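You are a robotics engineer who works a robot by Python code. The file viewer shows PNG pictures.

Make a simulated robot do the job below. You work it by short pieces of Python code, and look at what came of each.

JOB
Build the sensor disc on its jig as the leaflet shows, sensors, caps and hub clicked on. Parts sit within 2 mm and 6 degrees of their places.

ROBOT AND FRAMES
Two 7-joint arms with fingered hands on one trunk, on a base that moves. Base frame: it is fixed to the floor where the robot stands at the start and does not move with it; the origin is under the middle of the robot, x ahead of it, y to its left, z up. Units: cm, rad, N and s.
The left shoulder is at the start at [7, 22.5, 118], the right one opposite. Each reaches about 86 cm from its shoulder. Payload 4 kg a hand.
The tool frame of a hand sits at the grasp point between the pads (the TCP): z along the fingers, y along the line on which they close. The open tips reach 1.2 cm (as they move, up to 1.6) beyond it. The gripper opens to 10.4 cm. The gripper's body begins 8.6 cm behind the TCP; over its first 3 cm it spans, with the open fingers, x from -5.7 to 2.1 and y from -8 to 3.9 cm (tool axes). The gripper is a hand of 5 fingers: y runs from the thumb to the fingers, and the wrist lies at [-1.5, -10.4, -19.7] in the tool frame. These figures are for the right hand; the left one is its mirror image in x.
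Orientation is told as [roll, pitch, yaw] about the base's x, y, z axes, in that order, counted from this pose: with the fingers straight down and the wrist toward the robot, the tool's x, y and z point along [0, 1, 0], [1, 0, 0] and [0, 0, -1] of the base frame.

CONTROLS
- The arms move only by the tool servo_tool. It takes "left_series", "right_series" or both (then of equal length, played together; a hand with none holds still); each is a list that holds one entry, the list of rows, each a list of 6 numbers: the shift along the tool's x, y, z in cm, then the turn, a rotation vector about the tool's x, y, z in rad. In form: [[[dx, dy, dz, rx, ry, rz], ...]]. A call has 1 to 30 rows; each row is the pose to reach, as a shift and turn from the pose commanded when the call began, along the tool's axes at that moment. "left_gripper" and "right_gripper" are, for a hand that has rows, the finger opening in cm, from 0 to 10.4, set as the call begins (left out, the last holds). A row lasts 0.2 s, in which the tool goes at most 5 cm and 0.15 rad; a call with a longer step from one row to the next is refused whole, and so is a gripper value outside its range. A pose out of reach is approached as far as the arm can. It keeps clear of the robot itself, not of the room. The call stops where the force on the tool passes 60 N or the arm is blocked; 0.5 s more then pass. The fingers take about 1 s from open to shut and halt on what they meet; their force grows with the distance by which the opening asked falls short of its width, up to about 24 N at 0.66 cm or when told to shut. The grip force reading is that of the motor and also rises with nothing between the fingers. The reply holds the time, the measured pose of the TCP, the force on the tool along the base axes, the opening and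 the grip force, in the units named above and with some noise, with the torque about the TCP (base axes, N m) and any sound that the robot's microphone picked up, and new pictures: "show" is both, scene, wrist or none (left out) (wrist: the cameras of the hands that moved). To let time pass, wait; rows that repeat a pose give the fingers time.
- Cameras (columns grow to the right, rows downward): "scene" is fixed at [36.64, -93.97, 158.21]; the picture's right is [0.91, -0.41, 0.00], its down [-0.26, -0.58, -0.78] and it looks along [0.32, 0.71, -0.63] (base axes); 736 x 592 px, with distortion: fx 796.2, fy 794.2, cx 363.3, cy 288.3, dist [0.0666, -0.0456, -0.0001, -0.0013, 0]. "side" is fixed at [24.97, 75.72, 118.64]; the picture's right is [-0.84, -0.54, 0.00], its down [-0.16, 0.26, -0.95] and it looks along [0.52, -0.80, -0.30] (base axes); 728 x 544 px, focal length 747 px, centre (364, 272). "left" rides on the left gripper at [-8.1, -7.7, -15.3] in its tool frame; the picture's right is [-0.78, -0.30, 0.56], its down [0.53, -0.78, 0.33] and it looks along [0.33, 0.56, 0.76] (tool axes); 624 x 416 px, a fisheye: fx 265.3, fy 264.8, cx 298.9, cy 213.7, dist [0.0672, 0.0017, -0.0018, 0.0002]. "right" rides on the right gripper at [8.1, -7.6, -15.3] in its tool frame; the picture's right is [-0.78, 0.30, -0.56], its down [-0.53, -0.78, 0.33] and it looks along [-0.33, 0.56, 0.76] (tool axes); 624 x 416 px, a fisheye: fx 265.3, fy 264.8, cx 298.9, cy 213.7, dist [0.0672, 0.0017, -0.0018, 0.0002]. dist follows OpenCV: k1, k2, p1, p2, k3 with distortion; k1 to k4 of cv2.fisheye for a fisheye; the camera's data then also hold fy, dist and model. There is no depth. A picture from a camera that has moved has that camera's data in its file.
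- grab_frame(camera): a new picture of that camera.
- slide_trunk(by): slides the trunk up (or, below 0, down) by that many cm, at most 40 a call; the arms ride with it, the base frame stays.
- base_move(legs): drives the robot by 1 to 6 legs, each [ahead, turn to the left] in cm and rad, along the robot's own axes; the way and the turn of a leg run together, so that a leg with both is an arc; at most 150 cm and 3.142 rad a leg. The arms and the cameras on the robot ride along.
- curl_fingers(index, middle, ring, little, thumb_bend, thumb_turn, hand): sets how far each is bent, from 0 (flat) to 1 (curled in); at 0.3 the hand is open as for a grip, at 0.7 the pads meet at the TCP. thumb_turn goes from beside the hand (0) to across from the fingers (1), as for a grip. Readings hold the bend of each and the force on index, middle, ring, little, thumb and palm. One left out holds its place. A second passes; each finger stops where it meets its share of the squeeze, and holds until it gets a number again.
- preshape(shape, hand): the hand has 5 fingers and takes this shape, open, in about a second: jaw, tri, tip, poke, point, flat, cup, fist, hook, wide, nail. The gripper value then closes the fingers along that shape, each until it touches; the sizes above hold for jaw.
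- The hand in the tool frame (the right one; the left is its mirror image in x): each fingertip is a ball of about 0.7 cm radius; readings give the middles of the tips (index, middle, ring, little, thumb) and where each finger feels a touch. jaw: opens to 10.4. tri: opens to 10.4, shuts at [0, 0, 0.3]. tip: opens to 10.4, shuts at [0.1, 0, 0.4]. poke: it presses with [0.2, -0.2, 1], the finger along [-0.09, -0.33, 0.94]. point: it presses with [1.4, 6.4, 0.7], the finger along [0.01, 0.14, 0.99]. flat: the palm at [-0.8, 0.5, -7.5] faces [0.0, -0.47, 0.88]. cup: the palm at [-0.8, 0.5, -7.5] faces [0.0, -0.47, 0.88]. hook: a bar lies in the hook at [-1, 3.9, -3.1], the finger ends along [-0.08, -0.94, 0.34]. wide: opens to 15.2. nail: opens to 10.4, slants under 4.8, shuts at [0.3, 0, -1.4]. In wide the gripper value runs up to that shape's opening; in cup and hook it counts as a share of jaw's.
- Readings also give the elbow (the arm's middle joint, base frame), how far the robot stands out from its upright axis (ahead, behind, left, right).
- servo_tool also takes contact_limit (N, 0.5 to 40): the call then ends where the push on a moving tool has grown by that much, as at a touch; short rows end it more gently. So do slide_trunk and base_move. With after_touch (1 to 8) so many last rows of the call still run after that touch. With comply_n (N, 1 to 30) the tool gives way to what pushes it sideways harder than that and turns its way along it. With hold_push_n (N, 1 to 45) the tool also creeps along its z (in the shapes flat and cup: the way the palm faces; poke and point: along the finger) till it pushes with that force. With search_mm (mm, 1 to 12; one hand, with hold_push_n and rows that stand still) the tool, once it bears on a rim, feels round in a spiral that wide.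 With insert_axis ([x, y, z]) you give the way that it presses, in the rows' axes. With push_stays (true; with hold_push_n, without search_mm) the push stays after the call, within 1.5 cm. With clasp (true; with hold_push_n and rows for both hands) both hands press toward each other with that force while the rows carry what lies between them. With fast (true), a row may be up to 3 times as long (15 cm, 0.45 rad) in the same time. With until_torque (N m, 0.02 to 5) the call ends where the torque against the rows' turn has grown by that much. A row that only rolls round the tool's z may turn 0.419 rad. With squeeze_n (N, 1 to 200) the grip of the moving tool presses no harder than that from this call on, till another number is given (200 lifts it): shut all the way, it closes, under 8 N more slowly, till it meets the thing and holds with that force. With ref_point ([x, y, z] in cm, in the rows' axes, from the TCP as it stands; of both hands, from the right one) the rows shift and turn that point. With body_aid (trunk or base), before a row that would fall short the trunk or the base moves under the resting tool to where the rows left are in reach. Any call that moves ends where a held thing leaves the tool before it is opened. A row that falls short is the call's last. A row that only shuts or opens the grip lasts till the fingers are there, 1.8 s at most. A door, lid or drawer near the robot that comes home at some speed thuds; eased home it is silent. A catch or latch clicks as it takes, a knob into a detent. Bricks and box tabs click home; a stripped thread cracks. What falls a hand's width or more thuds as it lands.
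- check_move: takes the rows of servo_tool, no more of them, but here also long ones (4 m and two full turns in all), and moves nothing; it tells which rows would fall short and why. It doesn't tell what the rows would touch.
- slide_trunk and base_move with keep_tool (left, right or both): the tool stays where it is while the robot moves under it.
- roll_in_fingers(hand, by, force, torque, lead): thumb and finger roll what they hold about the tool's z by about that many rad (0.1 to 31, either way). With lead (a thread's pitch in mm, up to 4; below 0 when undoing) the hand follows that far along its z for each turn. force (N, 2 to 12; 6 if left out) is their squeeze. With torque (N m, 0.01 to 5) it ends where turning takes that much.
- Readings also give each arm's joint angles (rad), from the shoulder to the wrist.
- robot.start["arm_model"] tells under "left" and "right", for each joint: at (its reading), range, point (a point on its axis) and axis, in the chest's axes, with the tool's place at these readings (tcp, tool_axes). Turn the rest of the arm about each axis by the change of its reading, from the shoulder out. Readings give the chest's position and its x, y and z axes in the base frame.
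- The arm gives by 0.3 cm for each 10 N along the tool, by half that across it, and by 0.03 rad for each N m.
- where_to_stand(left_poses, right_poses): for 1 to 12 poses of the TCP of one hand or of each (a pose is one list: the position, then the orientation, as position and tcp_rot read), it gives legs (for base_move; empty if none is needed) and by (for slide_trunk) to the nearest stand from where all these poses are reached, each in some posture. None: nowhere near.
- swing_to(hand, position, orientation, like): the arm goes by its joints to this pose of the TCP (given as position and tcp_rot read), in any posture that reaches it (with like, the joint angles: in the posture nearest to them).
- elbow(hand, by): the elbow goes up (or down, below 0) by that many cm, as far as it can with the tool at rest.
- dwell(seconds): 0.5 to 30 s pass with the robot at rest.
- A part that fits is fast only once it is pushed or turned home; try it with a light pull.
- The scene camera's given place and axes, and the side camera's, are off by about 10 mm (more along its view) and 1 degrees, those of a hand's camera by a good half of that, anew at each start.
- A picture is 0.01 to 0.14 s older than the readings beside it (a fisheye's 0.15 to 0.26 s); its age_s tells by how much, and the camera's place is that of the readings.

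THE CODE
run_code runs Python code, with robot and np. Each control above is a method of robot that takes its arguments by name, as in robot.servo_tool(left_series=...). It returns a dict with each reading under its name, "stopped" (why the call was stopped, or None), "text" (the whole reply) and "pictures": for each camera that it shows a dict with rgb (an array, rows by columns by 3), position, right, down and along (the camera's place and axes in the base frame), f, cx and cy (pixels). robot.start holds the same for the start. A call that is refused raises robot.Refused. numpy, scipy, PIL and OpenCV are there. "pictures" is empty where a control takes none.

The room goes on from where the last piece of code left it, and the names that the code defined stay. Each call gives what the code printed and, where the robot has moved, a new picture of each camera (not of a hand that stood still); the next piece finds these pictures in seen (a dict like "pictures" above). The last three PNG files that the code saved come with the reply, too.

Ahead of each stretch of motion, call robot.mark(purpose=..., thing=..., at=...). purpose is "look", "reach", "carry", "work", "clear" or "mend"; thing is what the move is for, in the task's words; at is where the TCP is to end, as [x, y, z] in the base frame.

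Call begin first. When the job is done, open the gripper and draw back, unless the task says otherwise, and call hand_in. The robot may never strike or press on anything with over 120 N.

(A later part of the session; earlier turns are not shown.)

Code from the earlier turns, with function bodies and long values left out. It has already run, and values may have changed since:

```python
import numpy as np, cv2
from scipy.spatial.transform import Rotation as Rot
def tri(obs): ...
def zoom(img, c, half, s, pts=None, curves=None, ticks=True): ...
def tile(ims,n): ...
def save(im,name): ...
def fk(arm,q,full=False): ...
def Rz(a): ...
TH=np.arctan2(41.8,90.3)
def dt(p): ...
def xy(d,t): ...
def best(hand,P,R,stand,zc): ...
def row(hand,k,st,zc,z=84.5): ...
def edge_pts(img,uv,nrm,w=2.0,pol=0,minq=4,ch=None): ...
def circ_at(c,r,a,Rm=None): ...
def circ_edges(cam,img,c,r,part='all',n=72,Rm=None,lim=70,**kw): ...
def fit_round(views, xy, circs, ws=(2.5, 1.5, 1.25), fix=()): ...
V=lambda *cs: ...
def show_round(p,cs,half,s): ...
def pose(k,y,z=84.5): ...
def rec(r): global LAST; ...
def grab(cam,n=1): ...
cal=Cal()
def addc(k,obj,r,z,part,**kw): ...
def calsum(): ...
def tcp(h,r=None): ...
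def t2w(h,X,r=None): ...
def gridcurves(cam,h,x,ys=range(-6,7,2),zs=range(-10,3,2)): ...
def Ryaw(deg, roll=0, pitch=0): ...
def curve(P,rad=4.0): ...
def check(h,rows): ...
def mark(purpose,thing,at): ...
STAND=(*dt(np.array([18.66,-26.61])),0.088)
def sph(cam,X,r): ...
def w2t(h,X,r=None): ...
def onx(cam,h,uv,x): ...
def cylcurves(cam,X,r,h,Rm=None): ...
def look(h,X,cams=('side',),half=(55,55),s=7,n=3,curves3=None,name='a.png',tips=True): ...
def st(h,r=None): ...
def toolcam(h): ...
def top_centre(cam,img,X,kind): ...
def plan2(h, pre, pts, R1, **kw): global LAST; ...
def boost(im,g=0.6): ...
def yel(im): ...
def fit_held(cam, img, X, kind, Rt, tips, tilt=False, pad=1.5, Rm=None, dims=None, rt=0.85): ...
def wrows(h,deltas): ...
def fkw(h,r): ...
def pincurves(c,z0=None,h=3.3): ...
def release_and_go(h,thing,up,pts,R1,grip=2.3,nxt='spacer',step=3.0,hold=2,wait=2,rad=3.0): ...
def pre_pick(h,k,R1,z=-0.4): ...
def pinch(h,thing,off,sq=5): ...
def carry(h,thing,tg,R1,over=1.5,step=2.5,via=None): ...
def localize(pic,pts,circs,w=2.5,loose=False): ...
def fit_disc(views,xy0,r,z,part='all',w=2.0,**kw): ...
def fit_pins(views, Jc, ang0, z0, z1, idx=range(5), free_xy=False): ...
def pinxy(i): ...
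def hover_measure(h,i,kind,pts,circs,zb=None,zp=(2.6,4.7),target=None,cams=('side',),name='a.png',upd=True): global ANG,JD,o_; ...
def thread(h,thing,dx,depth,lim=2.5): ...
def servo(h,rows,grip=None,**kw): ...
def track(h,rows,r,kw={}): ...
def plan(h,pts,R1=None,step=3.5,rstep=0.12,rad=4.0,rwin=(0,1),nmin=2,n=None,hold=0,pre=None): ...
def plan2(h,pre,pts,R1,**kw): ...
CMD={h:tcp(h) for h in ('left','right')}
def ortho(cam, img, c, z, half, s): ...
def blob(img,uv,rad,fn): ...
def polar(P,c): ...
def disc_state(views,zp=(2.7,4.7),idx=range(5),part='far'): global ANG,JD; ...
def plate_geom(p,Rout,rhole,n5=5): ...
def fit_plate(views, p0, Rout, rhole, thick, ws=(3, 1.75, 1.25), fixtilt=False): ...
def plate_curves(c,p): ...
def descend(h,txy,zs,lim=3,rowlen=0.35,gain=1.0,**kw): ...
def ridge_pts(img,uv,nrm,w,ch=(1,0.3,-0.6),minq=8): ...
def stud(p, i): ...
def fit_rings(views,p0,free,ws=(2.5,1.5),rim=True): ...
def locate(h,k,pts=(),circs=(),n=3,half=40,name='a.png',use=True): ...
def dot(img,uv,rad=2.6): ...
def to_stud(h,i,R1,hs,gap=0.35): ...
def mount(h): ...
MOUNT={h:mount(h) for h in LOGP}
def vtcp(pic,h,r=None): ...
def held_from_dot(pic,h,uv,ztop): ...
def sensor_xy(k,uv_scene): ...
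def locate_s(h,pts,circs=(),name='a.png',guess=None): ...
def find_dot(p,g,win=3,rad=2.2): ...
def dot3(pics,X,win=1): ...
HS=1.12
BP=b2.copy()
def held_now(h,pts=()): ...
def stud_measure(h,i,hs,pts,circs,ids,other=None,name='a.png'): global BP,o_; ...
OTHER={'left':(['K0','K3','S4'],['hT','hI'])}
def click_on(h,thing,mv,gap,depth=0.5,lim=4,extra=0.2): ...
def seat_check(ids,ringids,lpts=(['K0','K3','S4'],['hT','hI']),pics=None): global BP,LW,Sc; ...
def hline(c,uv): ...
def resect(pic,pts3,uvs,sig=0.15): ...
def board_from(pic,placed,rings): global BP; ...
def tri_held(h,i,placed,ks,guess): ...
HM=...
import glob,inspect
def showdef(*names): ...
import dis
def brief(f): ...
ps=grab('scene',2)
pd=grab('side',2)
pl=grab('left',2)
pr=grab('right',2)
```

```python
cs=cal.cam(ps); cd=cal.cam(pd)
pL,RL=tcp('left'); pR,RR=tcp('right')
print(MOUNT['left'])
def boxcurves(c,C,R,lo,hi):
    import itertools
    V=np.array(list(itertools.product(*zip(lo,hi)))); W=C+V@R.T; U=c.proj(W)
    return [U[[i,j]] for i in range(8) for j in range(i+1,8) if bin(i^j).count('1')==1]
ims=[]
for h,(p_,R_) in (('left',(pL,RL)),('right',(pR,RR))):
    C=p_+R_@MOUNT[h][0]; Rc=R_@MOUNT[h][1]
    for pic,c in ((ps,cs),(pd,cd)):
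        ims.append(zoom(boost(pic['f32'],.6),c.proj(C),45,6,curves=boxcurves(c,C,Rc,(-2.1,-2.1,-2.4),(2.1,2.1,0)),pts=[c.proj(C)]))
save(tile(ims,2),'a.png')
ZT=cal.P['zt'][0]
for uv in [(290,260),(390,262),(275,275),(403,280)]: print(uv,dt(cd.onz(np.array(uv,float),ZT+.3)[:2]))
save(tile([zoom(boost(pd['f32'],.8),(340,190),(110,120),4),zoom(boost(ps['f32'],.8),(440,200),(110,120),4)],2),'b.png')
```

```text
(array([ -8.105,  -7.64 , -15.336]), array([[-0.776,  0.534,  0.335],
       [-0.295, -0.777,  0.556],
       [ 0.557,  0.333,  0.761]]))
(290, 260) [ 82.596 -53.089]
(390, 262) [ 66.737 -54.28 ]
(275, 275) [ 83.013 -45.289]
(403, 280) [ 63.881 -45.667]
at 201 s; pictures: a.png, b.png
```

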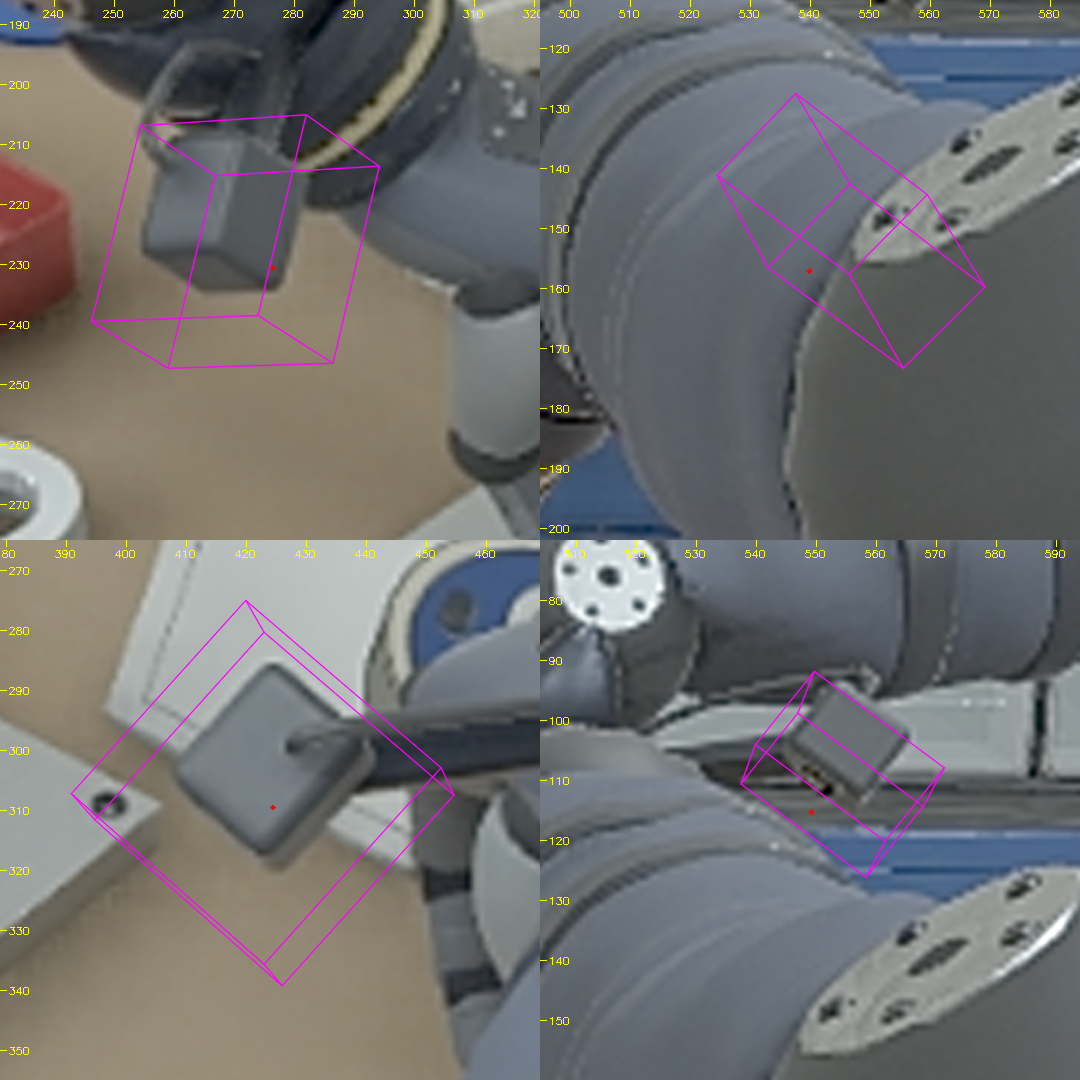

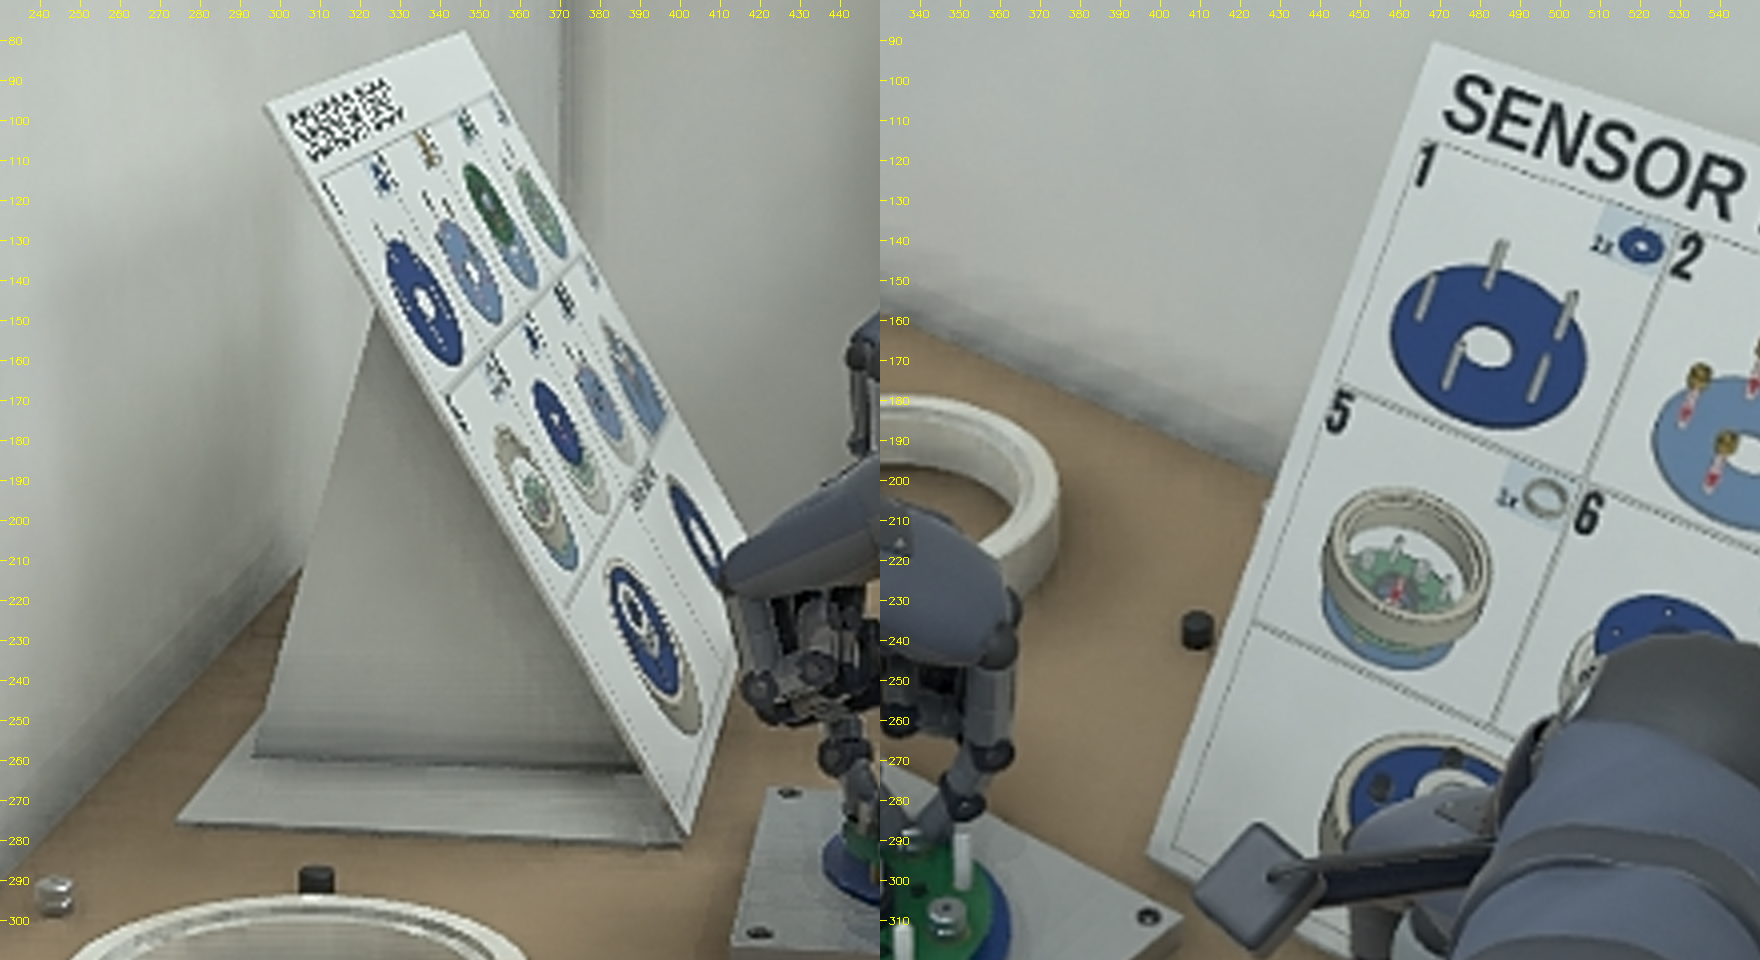

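```python
Lb=tri([(cd,np.array([402.5,279.])),(cs,np.array([396.5,293.5]))]); Lt=tri([(cd,np.array([296,96.])),(cs,np.array([468,90.]))])
print('leaflet bottom',dt(Lb[:2]),Lb[2],'top',dt(Lt[:2]),Lt[2])
def T3(X):
    X=np.atleast_2d(X); return np.c_[X[:,:2]@Rz(TH)[:2,:2],X[:,2]]
print(T3(Lb),T3(Lt))
LB,LT=T3(Lb)[0],T3(Lt)[0]
def leafdist(X):
    Q=T3(X); a=LT-LB; L=np.linalg.norm(a); a=a/L; s=np.clip((Q-LB)@a,0,L); P=LB+s[:,None]*a
    P[:,1]=np.clip(Q[:,1],-87,P[:,1]); return np.linalg.norm(Q-P,axis=1)
camc=MOUNT['left'][0]-MOUNT['left'][1][:,2]*1.3
wr=np.array([1.5,-10.4,-19.7])
BODY=np.array([[*camc,2.1]]+[[*(camc+(np.array([-2.0,-9,-17.5])-camc)*f),1.3] for f in (.3,.6,1)]+[[1.5,-7.5,-15.5,4.6],[*wr,4.8],[1.5,-3,-11,4.3]])
HMo=HM.copy(); HMo[:4,1]+=[.6,.5,.33,0]; HMo[13:,1]-=[.6,.5,.3]
S5=np.r_[cal.P['S5'],ZT+1.21]
res=[]
for yaw in (0,10,20,30,40,50):
  for roll in (0,-8,-12,-16):
    for pitch in (0,3):
        R=Ryaw(yaw,roll,pitch)
        W=S5+HMo[:,:3]@R.T; ext=(T3(W)[:,0]+HMo[:,3]).max()
        B=S5+BODY[:,:3]@R.T; lf=(leafdist(B)-BODY[:,3]).min()
        mg,q=best('left',S5,R,STAND,126.1); mg2,q2=best('left',S5,R,STAND,118)
        print(yaw,roll,pitch,'wrist',T3(S5+R@wr)[0].round(1),'wall ext %.2f leaflet %.1f  reach %.2f / %.2f'%(ext,lf,mg,mg2))
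```

```text
leaflet bottom [ 63.978 -45.509] 84.50540579193606 top [ 79.084 -45.36 ] 110.41379118966518
[[ 63.978 -45.509  84.505]] [[ 79.084 -45.36  110.414]]
0 0 0 wrist [ 74.5 -34.2 104.9] wall ext 89.01 leaflet 0.4  reach 0.59 / 0.77
0 0 3 wrist [ 75.5 -34.2 105.4] wall ext 89.19 leaflet 0.9  reach 0.49 / 0.74
0 -8 0 wrist [ 74.5 -31.5 104.5] wall ext 89.01 leaflet 1.8  reach 0.68 / 0.84
0 -8 3 wrist [ 75.5 -31.4 105. ] wall ext 89.19 leaflet 2.1  reach 0.59 / 0.81
0 -12 0 wrist [ 74.5 -30.1 104.1] wall ext 89.01 leaflet 2.9  reach 0.70 / 0.87
0 -12 3 wrist [ 75.5 -30.  104.6] wall ext 89.19 leaflet 3.2  reach 0.62 / 0.84
0 -16 0 wrist [ 74.5 -28.8 103.7] wall ext 89.01 leaflet 4.0  reach 0.72 / 0.89
0 -16 3 wrist [ 75.5 -28.7 104.2] wall ext 89.19 leaflet 4.3  reach 0.65 / 0.87
10 0 0 wrist [ 74.4 -36.  104.9] wall ext 89.08 leaflet 1.6  reach 0.52 / 0.73
10 0 3 wrist [ 75.4 -35.9 105.4] wall ext 89.28 leaflet 2.1  reach 0.40 / 0.70
10 -8 0 wrist [ 73.9 -33.3 104.5] wall ext 89.00 leaflet 1.4  reach 0.67 / 0.80
10 -8 3 wrist [ 74.9 -33.1 105. ] wall ext 89.16 leaflet 2.0  reach 0.59 / 0.79
10 -12 0 wrist [ 73.7 -32.  104.1] wall ext 88.96 leaflet 2.0  reach 0.72 / 0.83
10 -12 3 wrist [ 74.7 -31.7 104.6] wall ext 89.12 leaflet 2.5  reach 0.66 / 0.82
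10 -16 0 wrist [ 73.4 -30.7 103.7] wall ext 88.92 leaflet 2.9  reach 0.76 / 0.86
10 -16 3 wrist [ 74.4 -30.4 104.2] wall ext 89.09 leaflet 3.4  reach 0.70 / 0.85
20 0 0 wrist [ 74.6 -37.9 104.9] wall ext 89.05 leaflet 2.8  reach 0.36 / 0.66
20 0 3 wrist [ 75.6 -37.5 105.4] wall ext 89.30 leaflet 3.1  reach 0.16 / 0.61
20 -8 0 wrist [ 73.7 -35.3 104.5] wall ext 88.90 leaflet 2.0  reach 0.61 / 0.78
20 -8 3 wrist [ 74.6 -34.9 105. ] wall ext 89.05 leaflet 2.6  reach 0.55 / 0.76
20 -12 0 wrist [ 73.2 -34.  104.1] wall ext 88.82 leaflet 2.0  reach 0.70 / 0.83
20 -12 3 wrist [ 74.1 -33.6 104.6] wall ext 88.98 leaflet 2.6  reach 0.64 / 0.82
20 -16 0 wrist [ 72.8 -32.8 103.7] wall ext 88.74 leaflet 2.3  reach 0.76 / 0.84
20 -16 3 wrist [ 73.7 -32.3 104.2] wall ext 88.91 leaflet 3.0  reach 0.71 / 0.84
30 0 0 wrist [ 75.1 -39.6 104.9] wall ext 88.91 leaflet 1.0  reach -1.00 / 0.54
30 0 3 wrist [ 76.  -39.1 105.4] wall ext 89.22 leaflet 1.5  reach -1.00 / 0.47
30 -8 0 wrist [ 73.8 -37.2 104.5] wall ext 88.69 leaflet 3.3  reach 0.51 / 0.71
30 -8 3 wrist [ 74.6 -36.7 105. ] wall ext 88.84 leaflet 3.7  reach 0.45 / 0.71
30 -12 0 wrist [ 73.1 -36.1 104.1] wall ext 88.58 leaflet 2.7  reach 0.62 / 0.77
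30 -12 3 wrist [ 73.9 -35.5 104.6] wall ext 88.74 leaflet 3.2  reach 0.58 / 0.77
30 -16 0 wrist [ 72.4 -35.  103.7] wall ext 88.47 leaflet 2.5  reach 0.71 / 0.82
30 -16 3 wrist [ 73.3 -34.3 104.2] wall ext 88.63 leaflet 3.1  reach 0.68 / 0.82
40 0 0 wrist [ 75.9 -41.2 104.9] wall ext 88.74 leaflet -0.7  reach -1.00 / 0.24
40 0 3 wrist [ 76.7 -40.6 105.4] wall ext 89.03 leaflet 0.0  reach -1.00 / -1.00
40 -8 0 wrist [ 74.2 -39.2 104.5] wall ext 88.40 leaflet 1.6  reach 0.27 / 0.63
40 -8 3 wrist [ 74.9 -38.4 105. ] wall ext 88.53 leaflet 2.2  reach 0.19 / 0.62
40 -12 0 wrist [ 73.3 -38.1 104.1] wall ext 88.25 leaflet 2.7  reach 0.49 / 0.70
40 -12 3 wrist [ 74.1 -37.4 104.6] wall ext 88.40 leaflet 3.3  reach 0.47 / 0.70
40 -16 0 wrist [ 72.5 -37.1 103.7] wall ext 88.11 leaflet 3.3  reach 0.62 / 0.75
40 -16 3 wrist [ 73.2 -36.3 104.2] wall ext 88.26 leaflet 3.7  reach 0.60 / 0.76
50 0 0 wrist [ 77.  -42.7 104.9] wall ext 88.51 leaflet -1.9  reach -1.00 / -1.00
50 0 3 wrist [ 77.7 -41.9 105.4] wall ext 88.75 leaflet -1.1  reach -1.00 / -1.00
50 -8 0 wrist [ 75.  -41.  104.5] wall ext 88.02 leaflet -0.3  reach -1.00 / 0.46
50 -8 3 wrist [ 75.6 -40.1 105. ] wall ext 88.14 leaflet 0.5  reach -1.00 / 0.45
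50 -12 0 wrist [ 73.9 -40.1 104.1] wall ext 87.85 leaflet 0.7  reach 0.10 / 0.60
50 -12 3 wrist [ 74.5 -39.2 104.6] wall ext 87.98 leaflet 1.5  reach 0.12 / 0.62
50 -16 0 wrist [ 72.9 -39.3 103.7] wall ext 87.68 leaflet 1.6  reach 0.44 / 0.67
50 -16 3 wrist [ 73.5 -38.4 104.2] wall ext 87.82 leaflet 2.4  reach 0.46 / 0.68
at 201 s; pictures: none, as the robot has not moved
```

```python
def cyl_d(X,c,r,z0,z1):
    dr=np.linalg.norm(X[:,:2]-c[:2],axis=1)-r; dz=np.maximum(z0-X[:,2],X[:,2]-z1)
    return np.where((dr>0)&(dz>0),np.hypot(dr,dz),np.maximum(dr,dz))
def dense(M):
    ch=[(0,1),(1,2),(2,3),(13,14),(14,15),(4,6),(7,9),(10,12),(4,5),(7,8),(10,11)]
    return np.vstack([M]+[M[i]+(M[j]-M[i])*f for i,j in ch for f in (.25,.5,.75)])
def jigclear(P,R,M):
    M=dense(M); W=P+M[:,:3]@R.T; J=cal.P['J']; o={}
    o['post']=(cyl_d(W,J,1.55,ZT,ZT+4.75)-M[:,3]).min()
    o['pin']=min((cyl_d(W,pinxy(i),.28,ZT,ZT+5.0)-M[:,3]).min() for i in range(5))
    o['sens']=min((cyl_d(W,stud(BP,i)[0],.65,ZT,ZT+3.8)-M[:,3]).min() for i in (0,1,2,4))
    return {k:round(v,2) for k,v in o.items()}
P3=stud(BP,3)[0]+[0,0,1.25]
for roll in (0,-12):
  for yaw in (20,25,30,35,40,45,-55,-60,-65,-70,-75,-80):
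    R=Ryaw(yaw,roll); print(roll,yaw,jigclear(P3,R,HM),jigclear(P3,R,HMo),'reach %.2f'%best('left',P3,R,STAND,126.1)[0],'leaf %.1f'%(leafdist(P3+BODY[:,:3]@R.T)-BODY[:,3]).min())
```

```text
0 20 {'post': np.float64(0.96), 'pin': np.float64(0.05), 'sens': np.float64(1.59)} {'post': np.float64(0.92), 'pin': np.float64(0.04), 'sens': np.float64(1.15)} reach 0.40 leaf 16.4
0 25 {'post': np.float64(0.8), 'pin': np.float64(0.23), 'sens': np.float64(1.61)} {'post': np.float64(0.7), 'pin': np.float64(0.25), 'sens': np.float64(1.17)} reach 0.36 leaf 16.3
0 30 {'post': np.float64(0.63), 'pin': np.float64(0.41), 'sens': np.float64(1.66)} {'post': np.float64(0.48), 'pin': np.float64(0.46), 'sens': np.float64(1.23)} reach 0.31 leaf 16.1
0 35 {'post': np.float64(0.46), 'pin': np.float64(0.58), 'sens': np.float64(1.72)} {'post': np.float64(0.28), 'pin': np.float64(0.66), 'sens': np.float64(1.32)} reach 0.28 leaf 16.0
0 40 {'post': np.float64(0.31), 'pin': np.float64(0.75), 'sens': np.float64(1.8)} {'post': np.float64(0.07), 'pin': np.float64(0.85), 'sens': np.float64(1.43)} reach 0.24 leaf 15.8
0 45 {'post': np.float64(0.17), 'pin': np.float64(0.92), 'sens': np.float64(1.9)} {'post': np.float64(-0.11), 'pin': np.float64(1.02), 'sens': np.float64(1.57)} reach 0.20 leaf 15.7
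0 -55 {'post': np.float64(0.77), 'pin': np.float64(0.56), 'sens': np.float64(1.53)} {'post': np.float64(0.75), 'pin': np.float64(0.45), 'sens': np.float64(1.11)} reach 0.50 leaf 15.8
0 -60 {'post': np.float64(0.58), 'pin': np.float64(0.75), 'sens': np.float64(1.6)} {'post': np.float64(0.51), 'pin': np.float64(0.63), 'sens': np.float64(1.19)} reach 0.52 leaf 15.6
0 -65 {'post': np.float64(0.4), 'pin': np.float64(0.92), 'sens': np.float64(1.68)} {'post': np.float64(0.28), 'pin': np.float64(0.79), 'sens': np.float64(1.3)} reach 0.54 leaf 15.4
0 -70 {'post': np.float64(0.24), 'pin': np.float64(1.07), 'sens': np.float64(1.79)} {'post': np.float64(0.06), 'pin': np.float64(0.95), 'sens': np.float64(1.44)} reach 0.57 leaf 15.2
0 -75 {'post': np.float64(0.09), 'pin': np.float64(1.2), 'sens': np.float64(1.92)} {'post': np.float64(-0.15), 'pin': np.float64(1.11), 'sens': np.float64(1.6)} reach 0.59 leaf 15.0
0 -80 {'post': np.float64(-0.05), 'pin': np.float64(1.32), 'sens': np.float64(2.07)} {'post': np.float64(-0.35), 'pin': np.float64(1.26), 'sens': np.float64(1.77)} reach 0.62 leaf 14.7
-12 20 {'post': np.float64(1.15), 'pin': np.float64(-0.23), 'sens': np.float64(1.58)} {'post': np.float64(1.03), 'pin': np.float64(-0.16), 'sens': np.float64(1.13)} reach 0.45 leaf 17.7
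-12 25 {'post': np.float64(0.99), 'pin': np.float64(-0.05), 'sens': np.float64(1.56)} {'post': np.float64(0.86), 'pin': np.float64(0.05), 'sens': np.float64(1.13)} reach 0.39 leaf 17.7
-12 30 {'post': np.float64(0.82), 'pin': np.float64(0.13), 'sens': np.float64(1.57)} {'post': np.float64(0.67), 'pin': np.float64(0.27), 'sens': np.float64(1.16)} reach 0.33 leaf 17.6
-12 35 {'post': np.float64(0.66), 'pin': np.float64(0.32), 'sens': np.float64(1.6)} {'post': np.float64(0.47), 'pin': np.float64(0.48), 'sens': np.float64(1.22)} reach 0.27 leaf 17.5
-12 40 {'post': np.float64(0.5), 'pin': np.float64(0.5), 'sens': np.float64(1.65)} {'post': np.float64(0.26), 'pin': np.float64(0.69), 'sens': np.float64(1.31)} reach 0.22 leaf 17.4
-12 45 {'post': np.float64(0.35), 'pin': np.float64(0.69), 'sens': np.float64(1.73)} {'post': np.float64(0.06), 'pin': np.float64(0.89), 'sens': np.float64(1.42)} reach 0.16 leaf 17.3
-12 -55 {'post': np.float64(0.96), 'pin': np.float64(0.37), 'sens': np.float64(1.53)} {'post': np.float64(0.95), 'pin': np.float64(0.35), 'sens': np.float64(1.11)} reach 0.59 leaf 15.2
-12 -60 {'post': np.float64(0.77), 'pin': np.float64(0.56), 'sens': np.float64(1.57)} {'post': np.float64(0.71), 'pin': np.float64(0.57), 'sens': np.float64(1.16)} reach 0.62 leaf 14.8
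-12 -65 {'post': np.float64(0.59), 'pin': np.float64(0.76), 'sens': np.float64(1.63)} {'post': np.float64(0.48), 'pin': np.float64(0.78), 'sens': np.float64(1.24)} reach 0.66 leaf 14.5
-12 -70 {'post': np.float64(0.42), 'pin': np.float64(0.95), 'sens': np.float64(1.72)} {'post': np.float64(0.25), 'pin': np.float64(0.97), 'sens': np.float64(1.35)} reach 0.69 leaf 14.1
-12 -75 {'post': np.float64(0.25), 'pin': np.float64(1.13), 'sens': np.float64(1.82)} {'post': np.float64(0.03), 'pin': np.float64(1.16), 'sens': np.float64(1.5)} reach 0.73 leaf 13.7
-12 -80 {'post': np.float64(0.1), 'pin': np.float64(1.3), 'sens': np.float64(1.95)} {'post': np.float64(-0.17), 'pin': np.float64(1.32), 'sens': np.float64(1.66)} reach 0.77 leaf 13.3
at 201 s; pictures: none, as the robot has not moved
```

```python
def W3(d,t,z): return np.r_[xy(d,t),ZT+z]
def rows_poses(rows,p0,R0_):
    return [(p0+R0_@np.array(r[:3]),R0_@Rot.from_rotvec(r[3:]).as_matrix()) for r in rows]
def pathinfo(h,rows,M=None,start=None):
    p0,R0_=start or CMD[h]; M=HMo if M is None else M; M=np.vstack([dense(M),BODY])
    for P,R in rows_poses(rows,p0,R0_):
        W=P+M[:,:3]@R.T
        print(T3(P)[0].round(1)-[0,0,round(ZT,1)],'wall %.1f leaf %.1f ring %.1f jig %.1f'%((88.5-T3(W)[:,0]-M[:,3]).min(),(leafdist(W)-M[:,3]).min(),(cyl_d(W,cal.P['ring'],7.1,ZT,ZT+2.8)-M[:,3]).min(),(cyl_d(W,cal.P['J'],4.8,ZT,ZT+5)-M[:,3]).min()))
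R5=Ryaw(43,-12)
pp,Rp=CMD['left']; print(pp,tcp('left')[0]); keep=CMD['left']; CMD['left']=(pp+[0,0,3.3],Rp)
d5,t5=dt(cal.P['S5'])
pts5=[W3(63,-33,9),W3(79,-28,6.5),W3(d5-0.6,t5+0.6,3.6)]
rows=plan('left',pts5,R5,step=3.0,rad=5,rwin=(0,0.85),hold=2); print(len(rows)); pathinfo('left',rows)
CMD['left']=keep
off=np.array([0,0,-3.3,0,0,0]); print(check('left',[list(np.array(r)+off) for r in rows]))
```

```text
[ 68.78  -12.79   87.932] [ 68.78 -12.79  88.01]
21
[ 57.7 -39.7   7.4] wall 25.1 leaf 7.9 ring 13.8 jig 1.4
[ 58.4 -38.7   7.6] wall 24.5 leaf 7.9 ring 13.0 jig 1.7
[ 59.3 -37.6   7.9] wall 23.8 leaf 8.2 ring 12.1 jig 2.3
[ 60.4 -36.3   8.2] wall 23.0 leaf 8.7 ring 11.2 jig 3.5
[ 61.7 -35.    8.4] wall 22.1 leaf 9.4 ring 9.5 jig 4.9
[ 63.3 -33.7   8.6] wall 20.9 leaf 10.3 ring 7.9 jig 6.6
[ 65.1 -32.6   8.5] wall 19.4 leaf 11.3 ring 6.3 jig 8.3
[ 67.2 -31.7   8.3] wall 17.4 leaf 12.4 ring 5.1 jig 10.1
[ 69.3 -31.    8. ] wall 15.1 leaf 13.5 ring 4.3 jig 11.8
[ 71.5 -30.3   7.6] wall 13.0 leaf 12.0 ring 3.9 jig 13.6
[ 73.7 -29.7   7.3] wall 10.9 leaf 9.8 ring 3.5 jig 15.5
[ 75.9 -29.1   6.9] wall 8.8 leaf 7.8 ring 3.1 jig 17.1
[ 78.  -29.2   6.4] wall 6.9 leaf 5.9 ring 2.6 jig 17.5
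[ 79.8 -29.9   5.8] wall 5.3 leaf 4.2 ring 2.4 jig 17.6
[ 81.1 -31.    5.3] wall 4.1 leaf 3.1 ring 3.2 jig 17.7
[ 82.1 -32.2   4.7] wall 3.1 leaf 2.3 ring 4.4 jig 17.7
[ 83.  -33.4   4.3] wall 2.3 leaf 2.1 ring 4.7 jig 17.8
[ 83.7 -34.3   3.9] wall 1.5 leaf 2.3 ring 4.7 jig 17.9
[ 84.3 -35.1   3.6] wall 1.0 leaf 2.7 ring 4.9 jig 18.0
[ 84.3 -35.1   3.6] wall 1.0 leaf 2.7 ring 4.9 jig 18.0
[ 84.3 -35.1   3.6] wall 1.0 leaf 2.7 ring 4.9 jig 18.0
every row is in reach
left fingertips at the last pose, as now bent (base frame): [[91.7, 4.3, 87.3], [89.3, 4.2, 93.1], [87.5, 4.8, 93.5], [86.4, 5.0, 93.6], [90.9, 2.8, 87.3]]
at 201 s; pictures: scene, side
```

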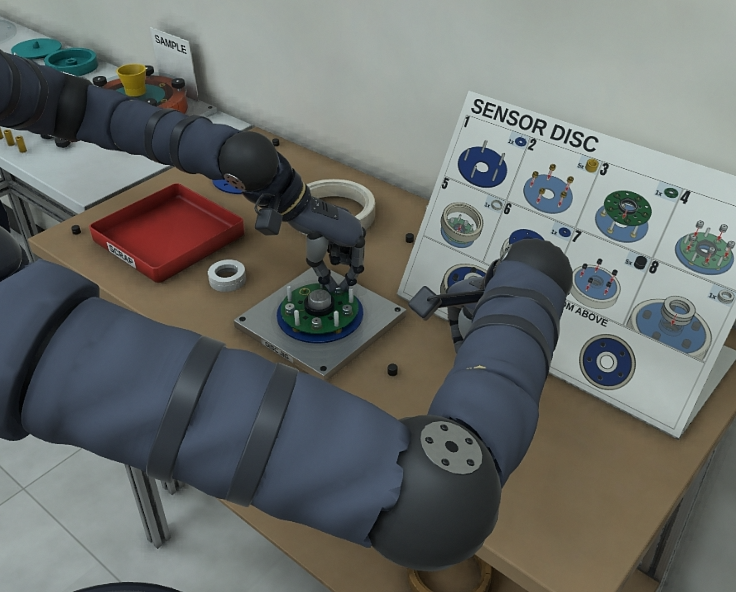

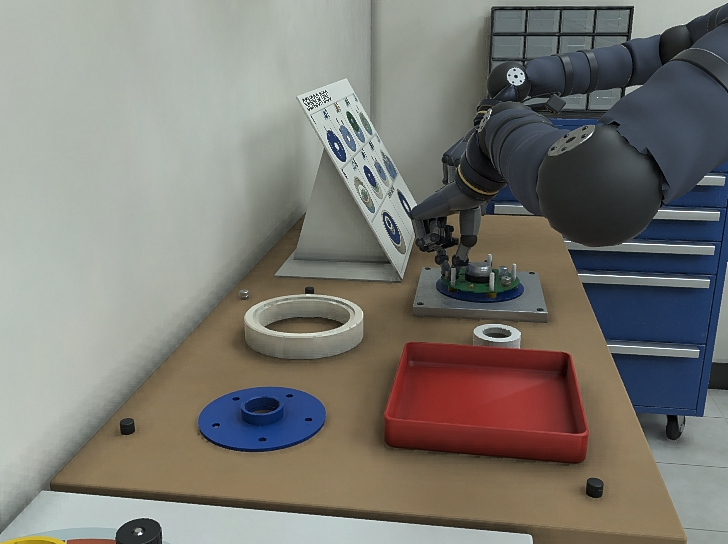

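```python
release_and_go('left','sensor',3.3,pts5,R5,grip=2.1,nxt='sensor',step=3.0,hold=2,rad=5)
pl=grab('left',3); ps=grab('scene',3); pd=grab('side',3)
save(zoom(boost(pl['f32'],.7),(312,208),(312,208),2,ticks=True),'a.png')
save(zoom(boost(pd['f32'],.7),(270,250),(90,70),6),'b.png')
```

```text
left t=202.9 stop: None p [ 68.86 -12.72  91.17] rp [0.003 0.004] yaw -42.26 F [-0.2, -0.3, -0.9] mF None open 1.9 gf 0.1 ff [0.0, 0.0, 0.1, 0.0, 0.0, 0.0] tips [0.03 1.71 0.4 ] [ 0.01 -1.79  0.27] q [ 0.83  0.68 -1.16  1.95  0.57 -1.2   0.79]
   err [ 0.08  0.07 -0.06]
left t=207.4 stop: None p [91.19  3.61 87.64] rp [-0.208  0.002] yaw 42.94 F [-0.3, 0.6, -0.1] mF [0.05, 0.32, -0.21] open 2.23 gf 0.0 ff [0.0, 0.0, 0.0, 0.0, 0.1, 0.1] tips [0.03 1.71 0.4 ] [ 0.02 -1.79  0.29] q [ 1.04  0.16 -0.9   0.67  0.17 -1.26  1.66]
   err [-0.04  0.07  0.07]
at 207 s; pictures: scene, left, side, a.png, b.png
```

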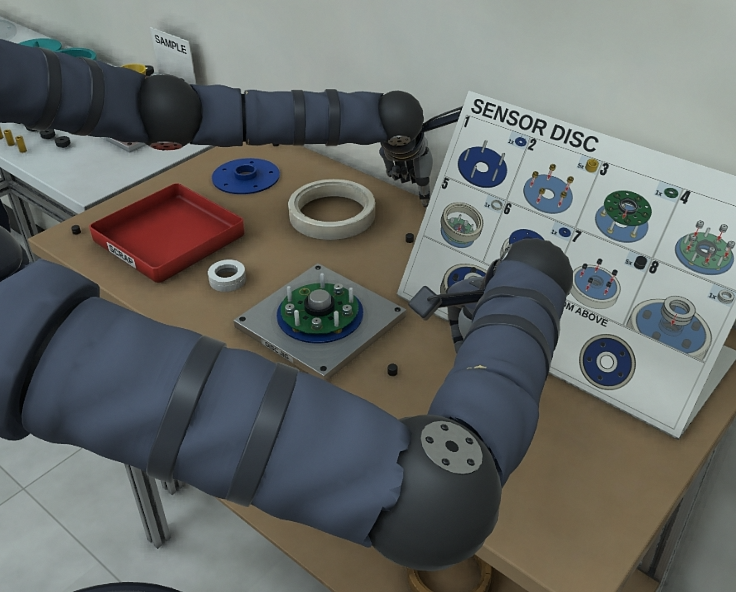

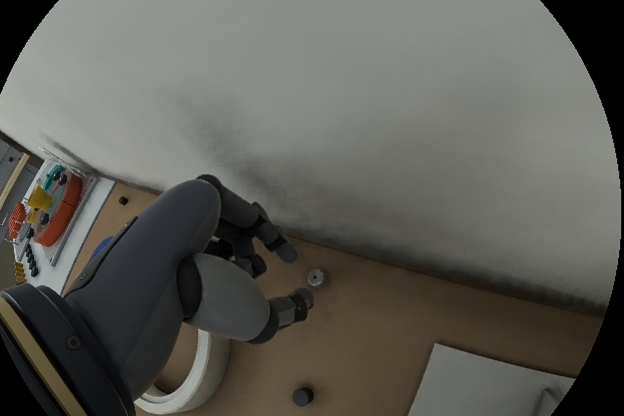

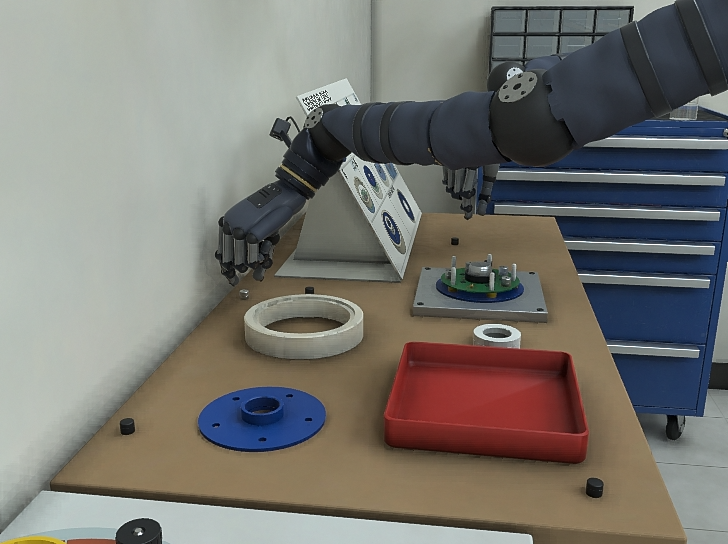

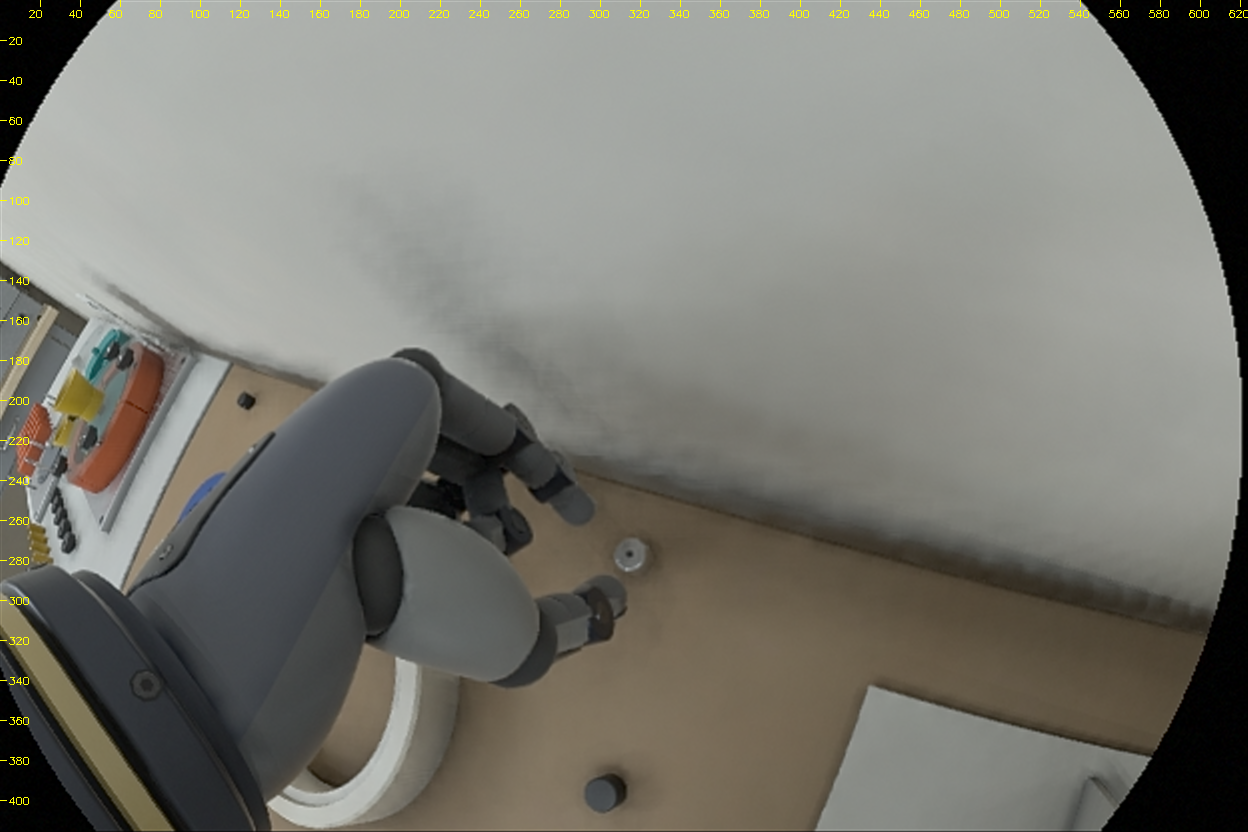

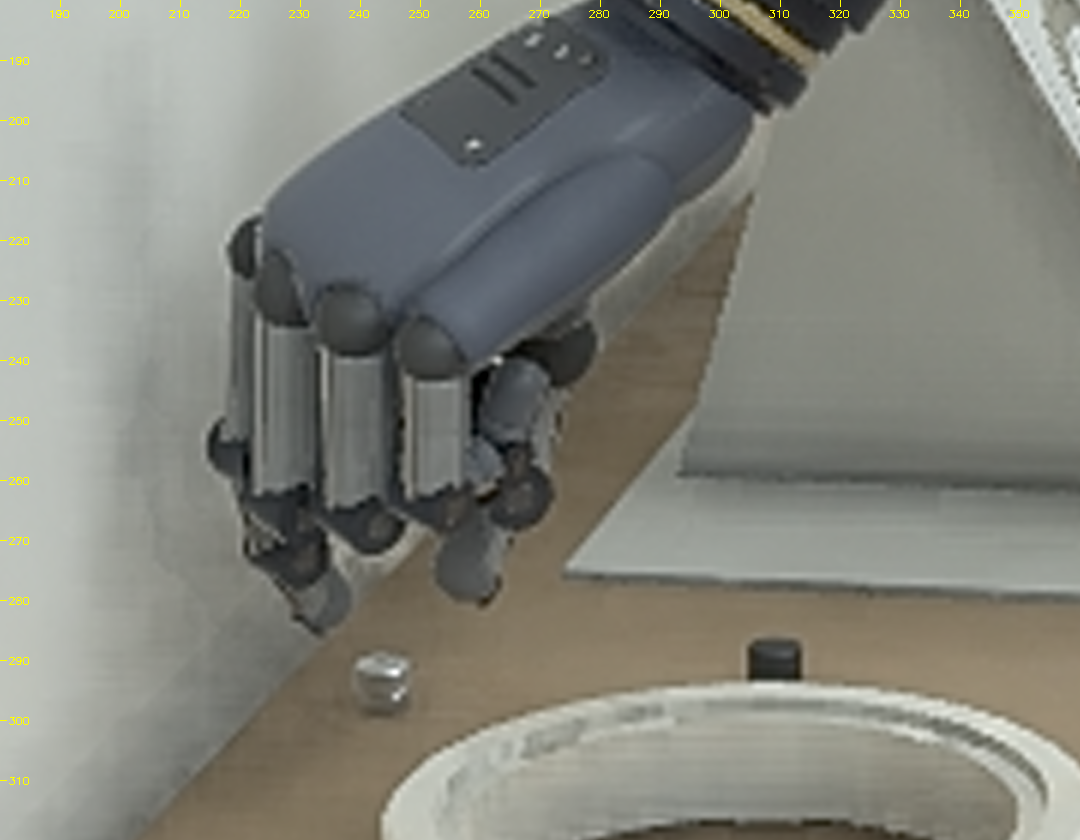

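```python
v=localize(pl,['C3','C4'],['rT']); c=cal.cam(pl); pc,Rc=vtcp(pl,'left'); ZT=cal.P['zt'][0]
print('vis tcp - read',pc-tcp('left')[0])
u=find_dot(pl,(314.5,277),2,2.6); X=c.onz(u,ZT+HS); print(u,X,dt(X[:2]),'old',cal.P['S5'])
cd=cal.cam(pd); print('side',cd.proj(X-[0,0,.56]))
print('tool',(X-pc)@Rc)
Sc=ps; board_from(ps,[0,1,2,4],[])
cs=cal.cam(ps)
ims=[zoom(boost(pl['f32'],.7),u,40,9,curves=cylcurves(c,X-[0,0,HS],.65,HS)+[sph(c,x,0.7) for x in pc+np.array(LAST['left_fingertips'])[[0,4]]@Rc.T]),
 zoom(boost(pd['f32'],.7),cd.proj(X),24,15,curves=cylcurves(cd,X-[0,0,HS],.65,HS)+[sph(cd,x,0.7) for x in pc+np.array(LAST['left_fingertips'])[[0,4]]@Rc.T]),
 zoom(boost(ps['f32'],.7),cs.proj(BP[:3]),45,8,curves=sum([cylcurves(cs,stud(BP,i)[0],.65,1.06) for i in (0,1,2,4)],[])),
 zoom(boost(pd['f32'],.7),cd.proj(BP[:3]),45,8,curves=sum([cylcurves(cd,stud(BP,i)[0],.65,1.06) for i in (0,1,2,4)],[]))]
save(tile(ims,2),'a.png')
```

```text
44 left [-0.     0.001  0.001 -0.057 -0.022  0.024] C3(-0.0,0.0) C4(-0.0,0.0) rT:0.68
vis tcp - read [0.106 0.064 0.005]
[314.486 276.797] [92.134  3.322 85.121] [ 85.006 -35.689] old [92.062  3.29 ]
side [243.478 294.038]
tool [-0.368 -0.005  2.657]
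board [-0.056  0.044] -153.03 [ 0.03  0.    0.06  0.14  0.   -0.15 -0.1  -0.01]
at 207 s; pictures: a.png
```

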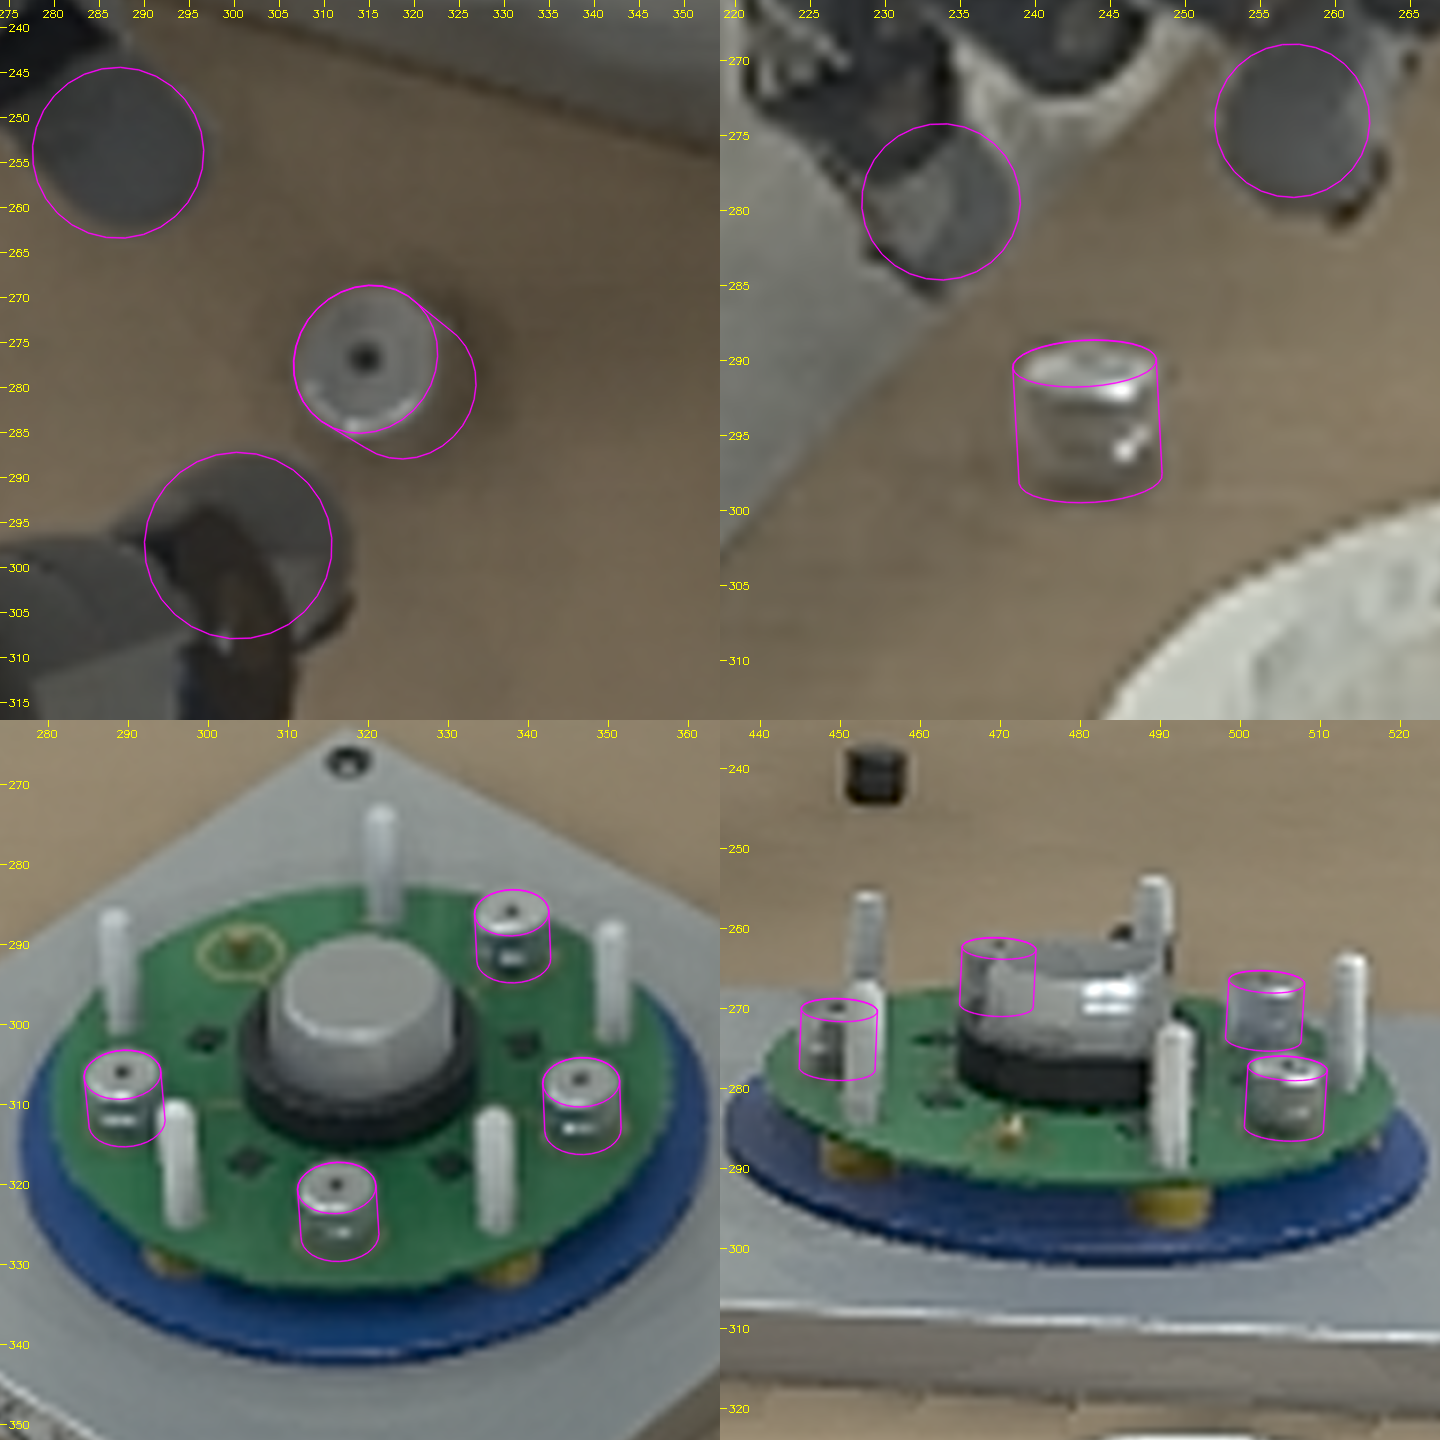

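```python
dv=pc-tcp('left')[0]; R=tcp('left')[1]
Pf=X-dv-R@np.array([-0.08,-0.05,0.3]); Pf[2]=ZT+1.24
Pa=Pf-R[:,2]*0.38
print(Pf,Pa,tcp('left')[0])
mark('reach','sensor',Pf)
d=Pa-tcp('left')[0]
rows=wrows('left',[d*[.45,.45,.15],d*[.85,.85,.35],d*[1,1,.6],d*[1,1,.82],d,d,d])
r=servo('left',rows,contact_limit=3)
print('off',tcp('left')[0]-Pa)
pl=grab('left',3); v=localize(pl,['C3','C4'],[]); c=cal.cam(pl); pc,Rc=vtcp(pl,'left'); pd=grab('side',3)
u=find_dot(pl,c.proj(X),3,2.6); X2=c.onz(u,ZT+HS); print(X2-X,'tool',(X2-pc)@Rc,'want',(X-dv-Pa)@R)
tp=pc+np.array(LAST['left_fingertips'])[[0,4]]@Rc.T
save(tile([zoom(boost(pl['f32'],.7),u,40,9,curves=cylcurves(c,X2-[0,0,HS],.65,HS)+[sph(c,x,0.7) for x in tp]),zoom(boost(pd['f32'],.7),cd.proj(X),24,15,curves=cylcurves(cd,X-[0,0,HS],.65,HS)+[sph(cd,x,0.7) for x in tp])],2),'a.png')
```

```text
[91.918  3.357 85.241] [91.846  3.388 85.613] [91.19  3.61 87.64]
left t=208.9 stop: None p [91.79  3.41 85.52] rp [-0.21   0.002] yaw 42.94 F [-0.5, -0.1, 0.5] mF [-0.41, 0.0, 0.25] open 2.23 gf 0.1 ff [0.0, 0.0, 0.0, 0.1, 0.0, 0.0] tips [0.03 1.71 0.4 ] [ 0.02 -1.79  0.29] q [ 1.07  0.09 -0.9   0.49  0.15 -1.15  1.66]
   err [-0.09  0.07 -0.04]
off [-0.056  0.022 -0.093]
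45 left [-0.001 -0.     0.    -0.005 -0.034 -0.015] C3(0.0,0.0) C4(0.1,0.0) 
[-0.002  0.018  0.   ] tool [-0.117 -0.131  0.53 ] want [-0.111 -0.05   0.532]
at 209 s; pictures: scene, left, side, a.png
```

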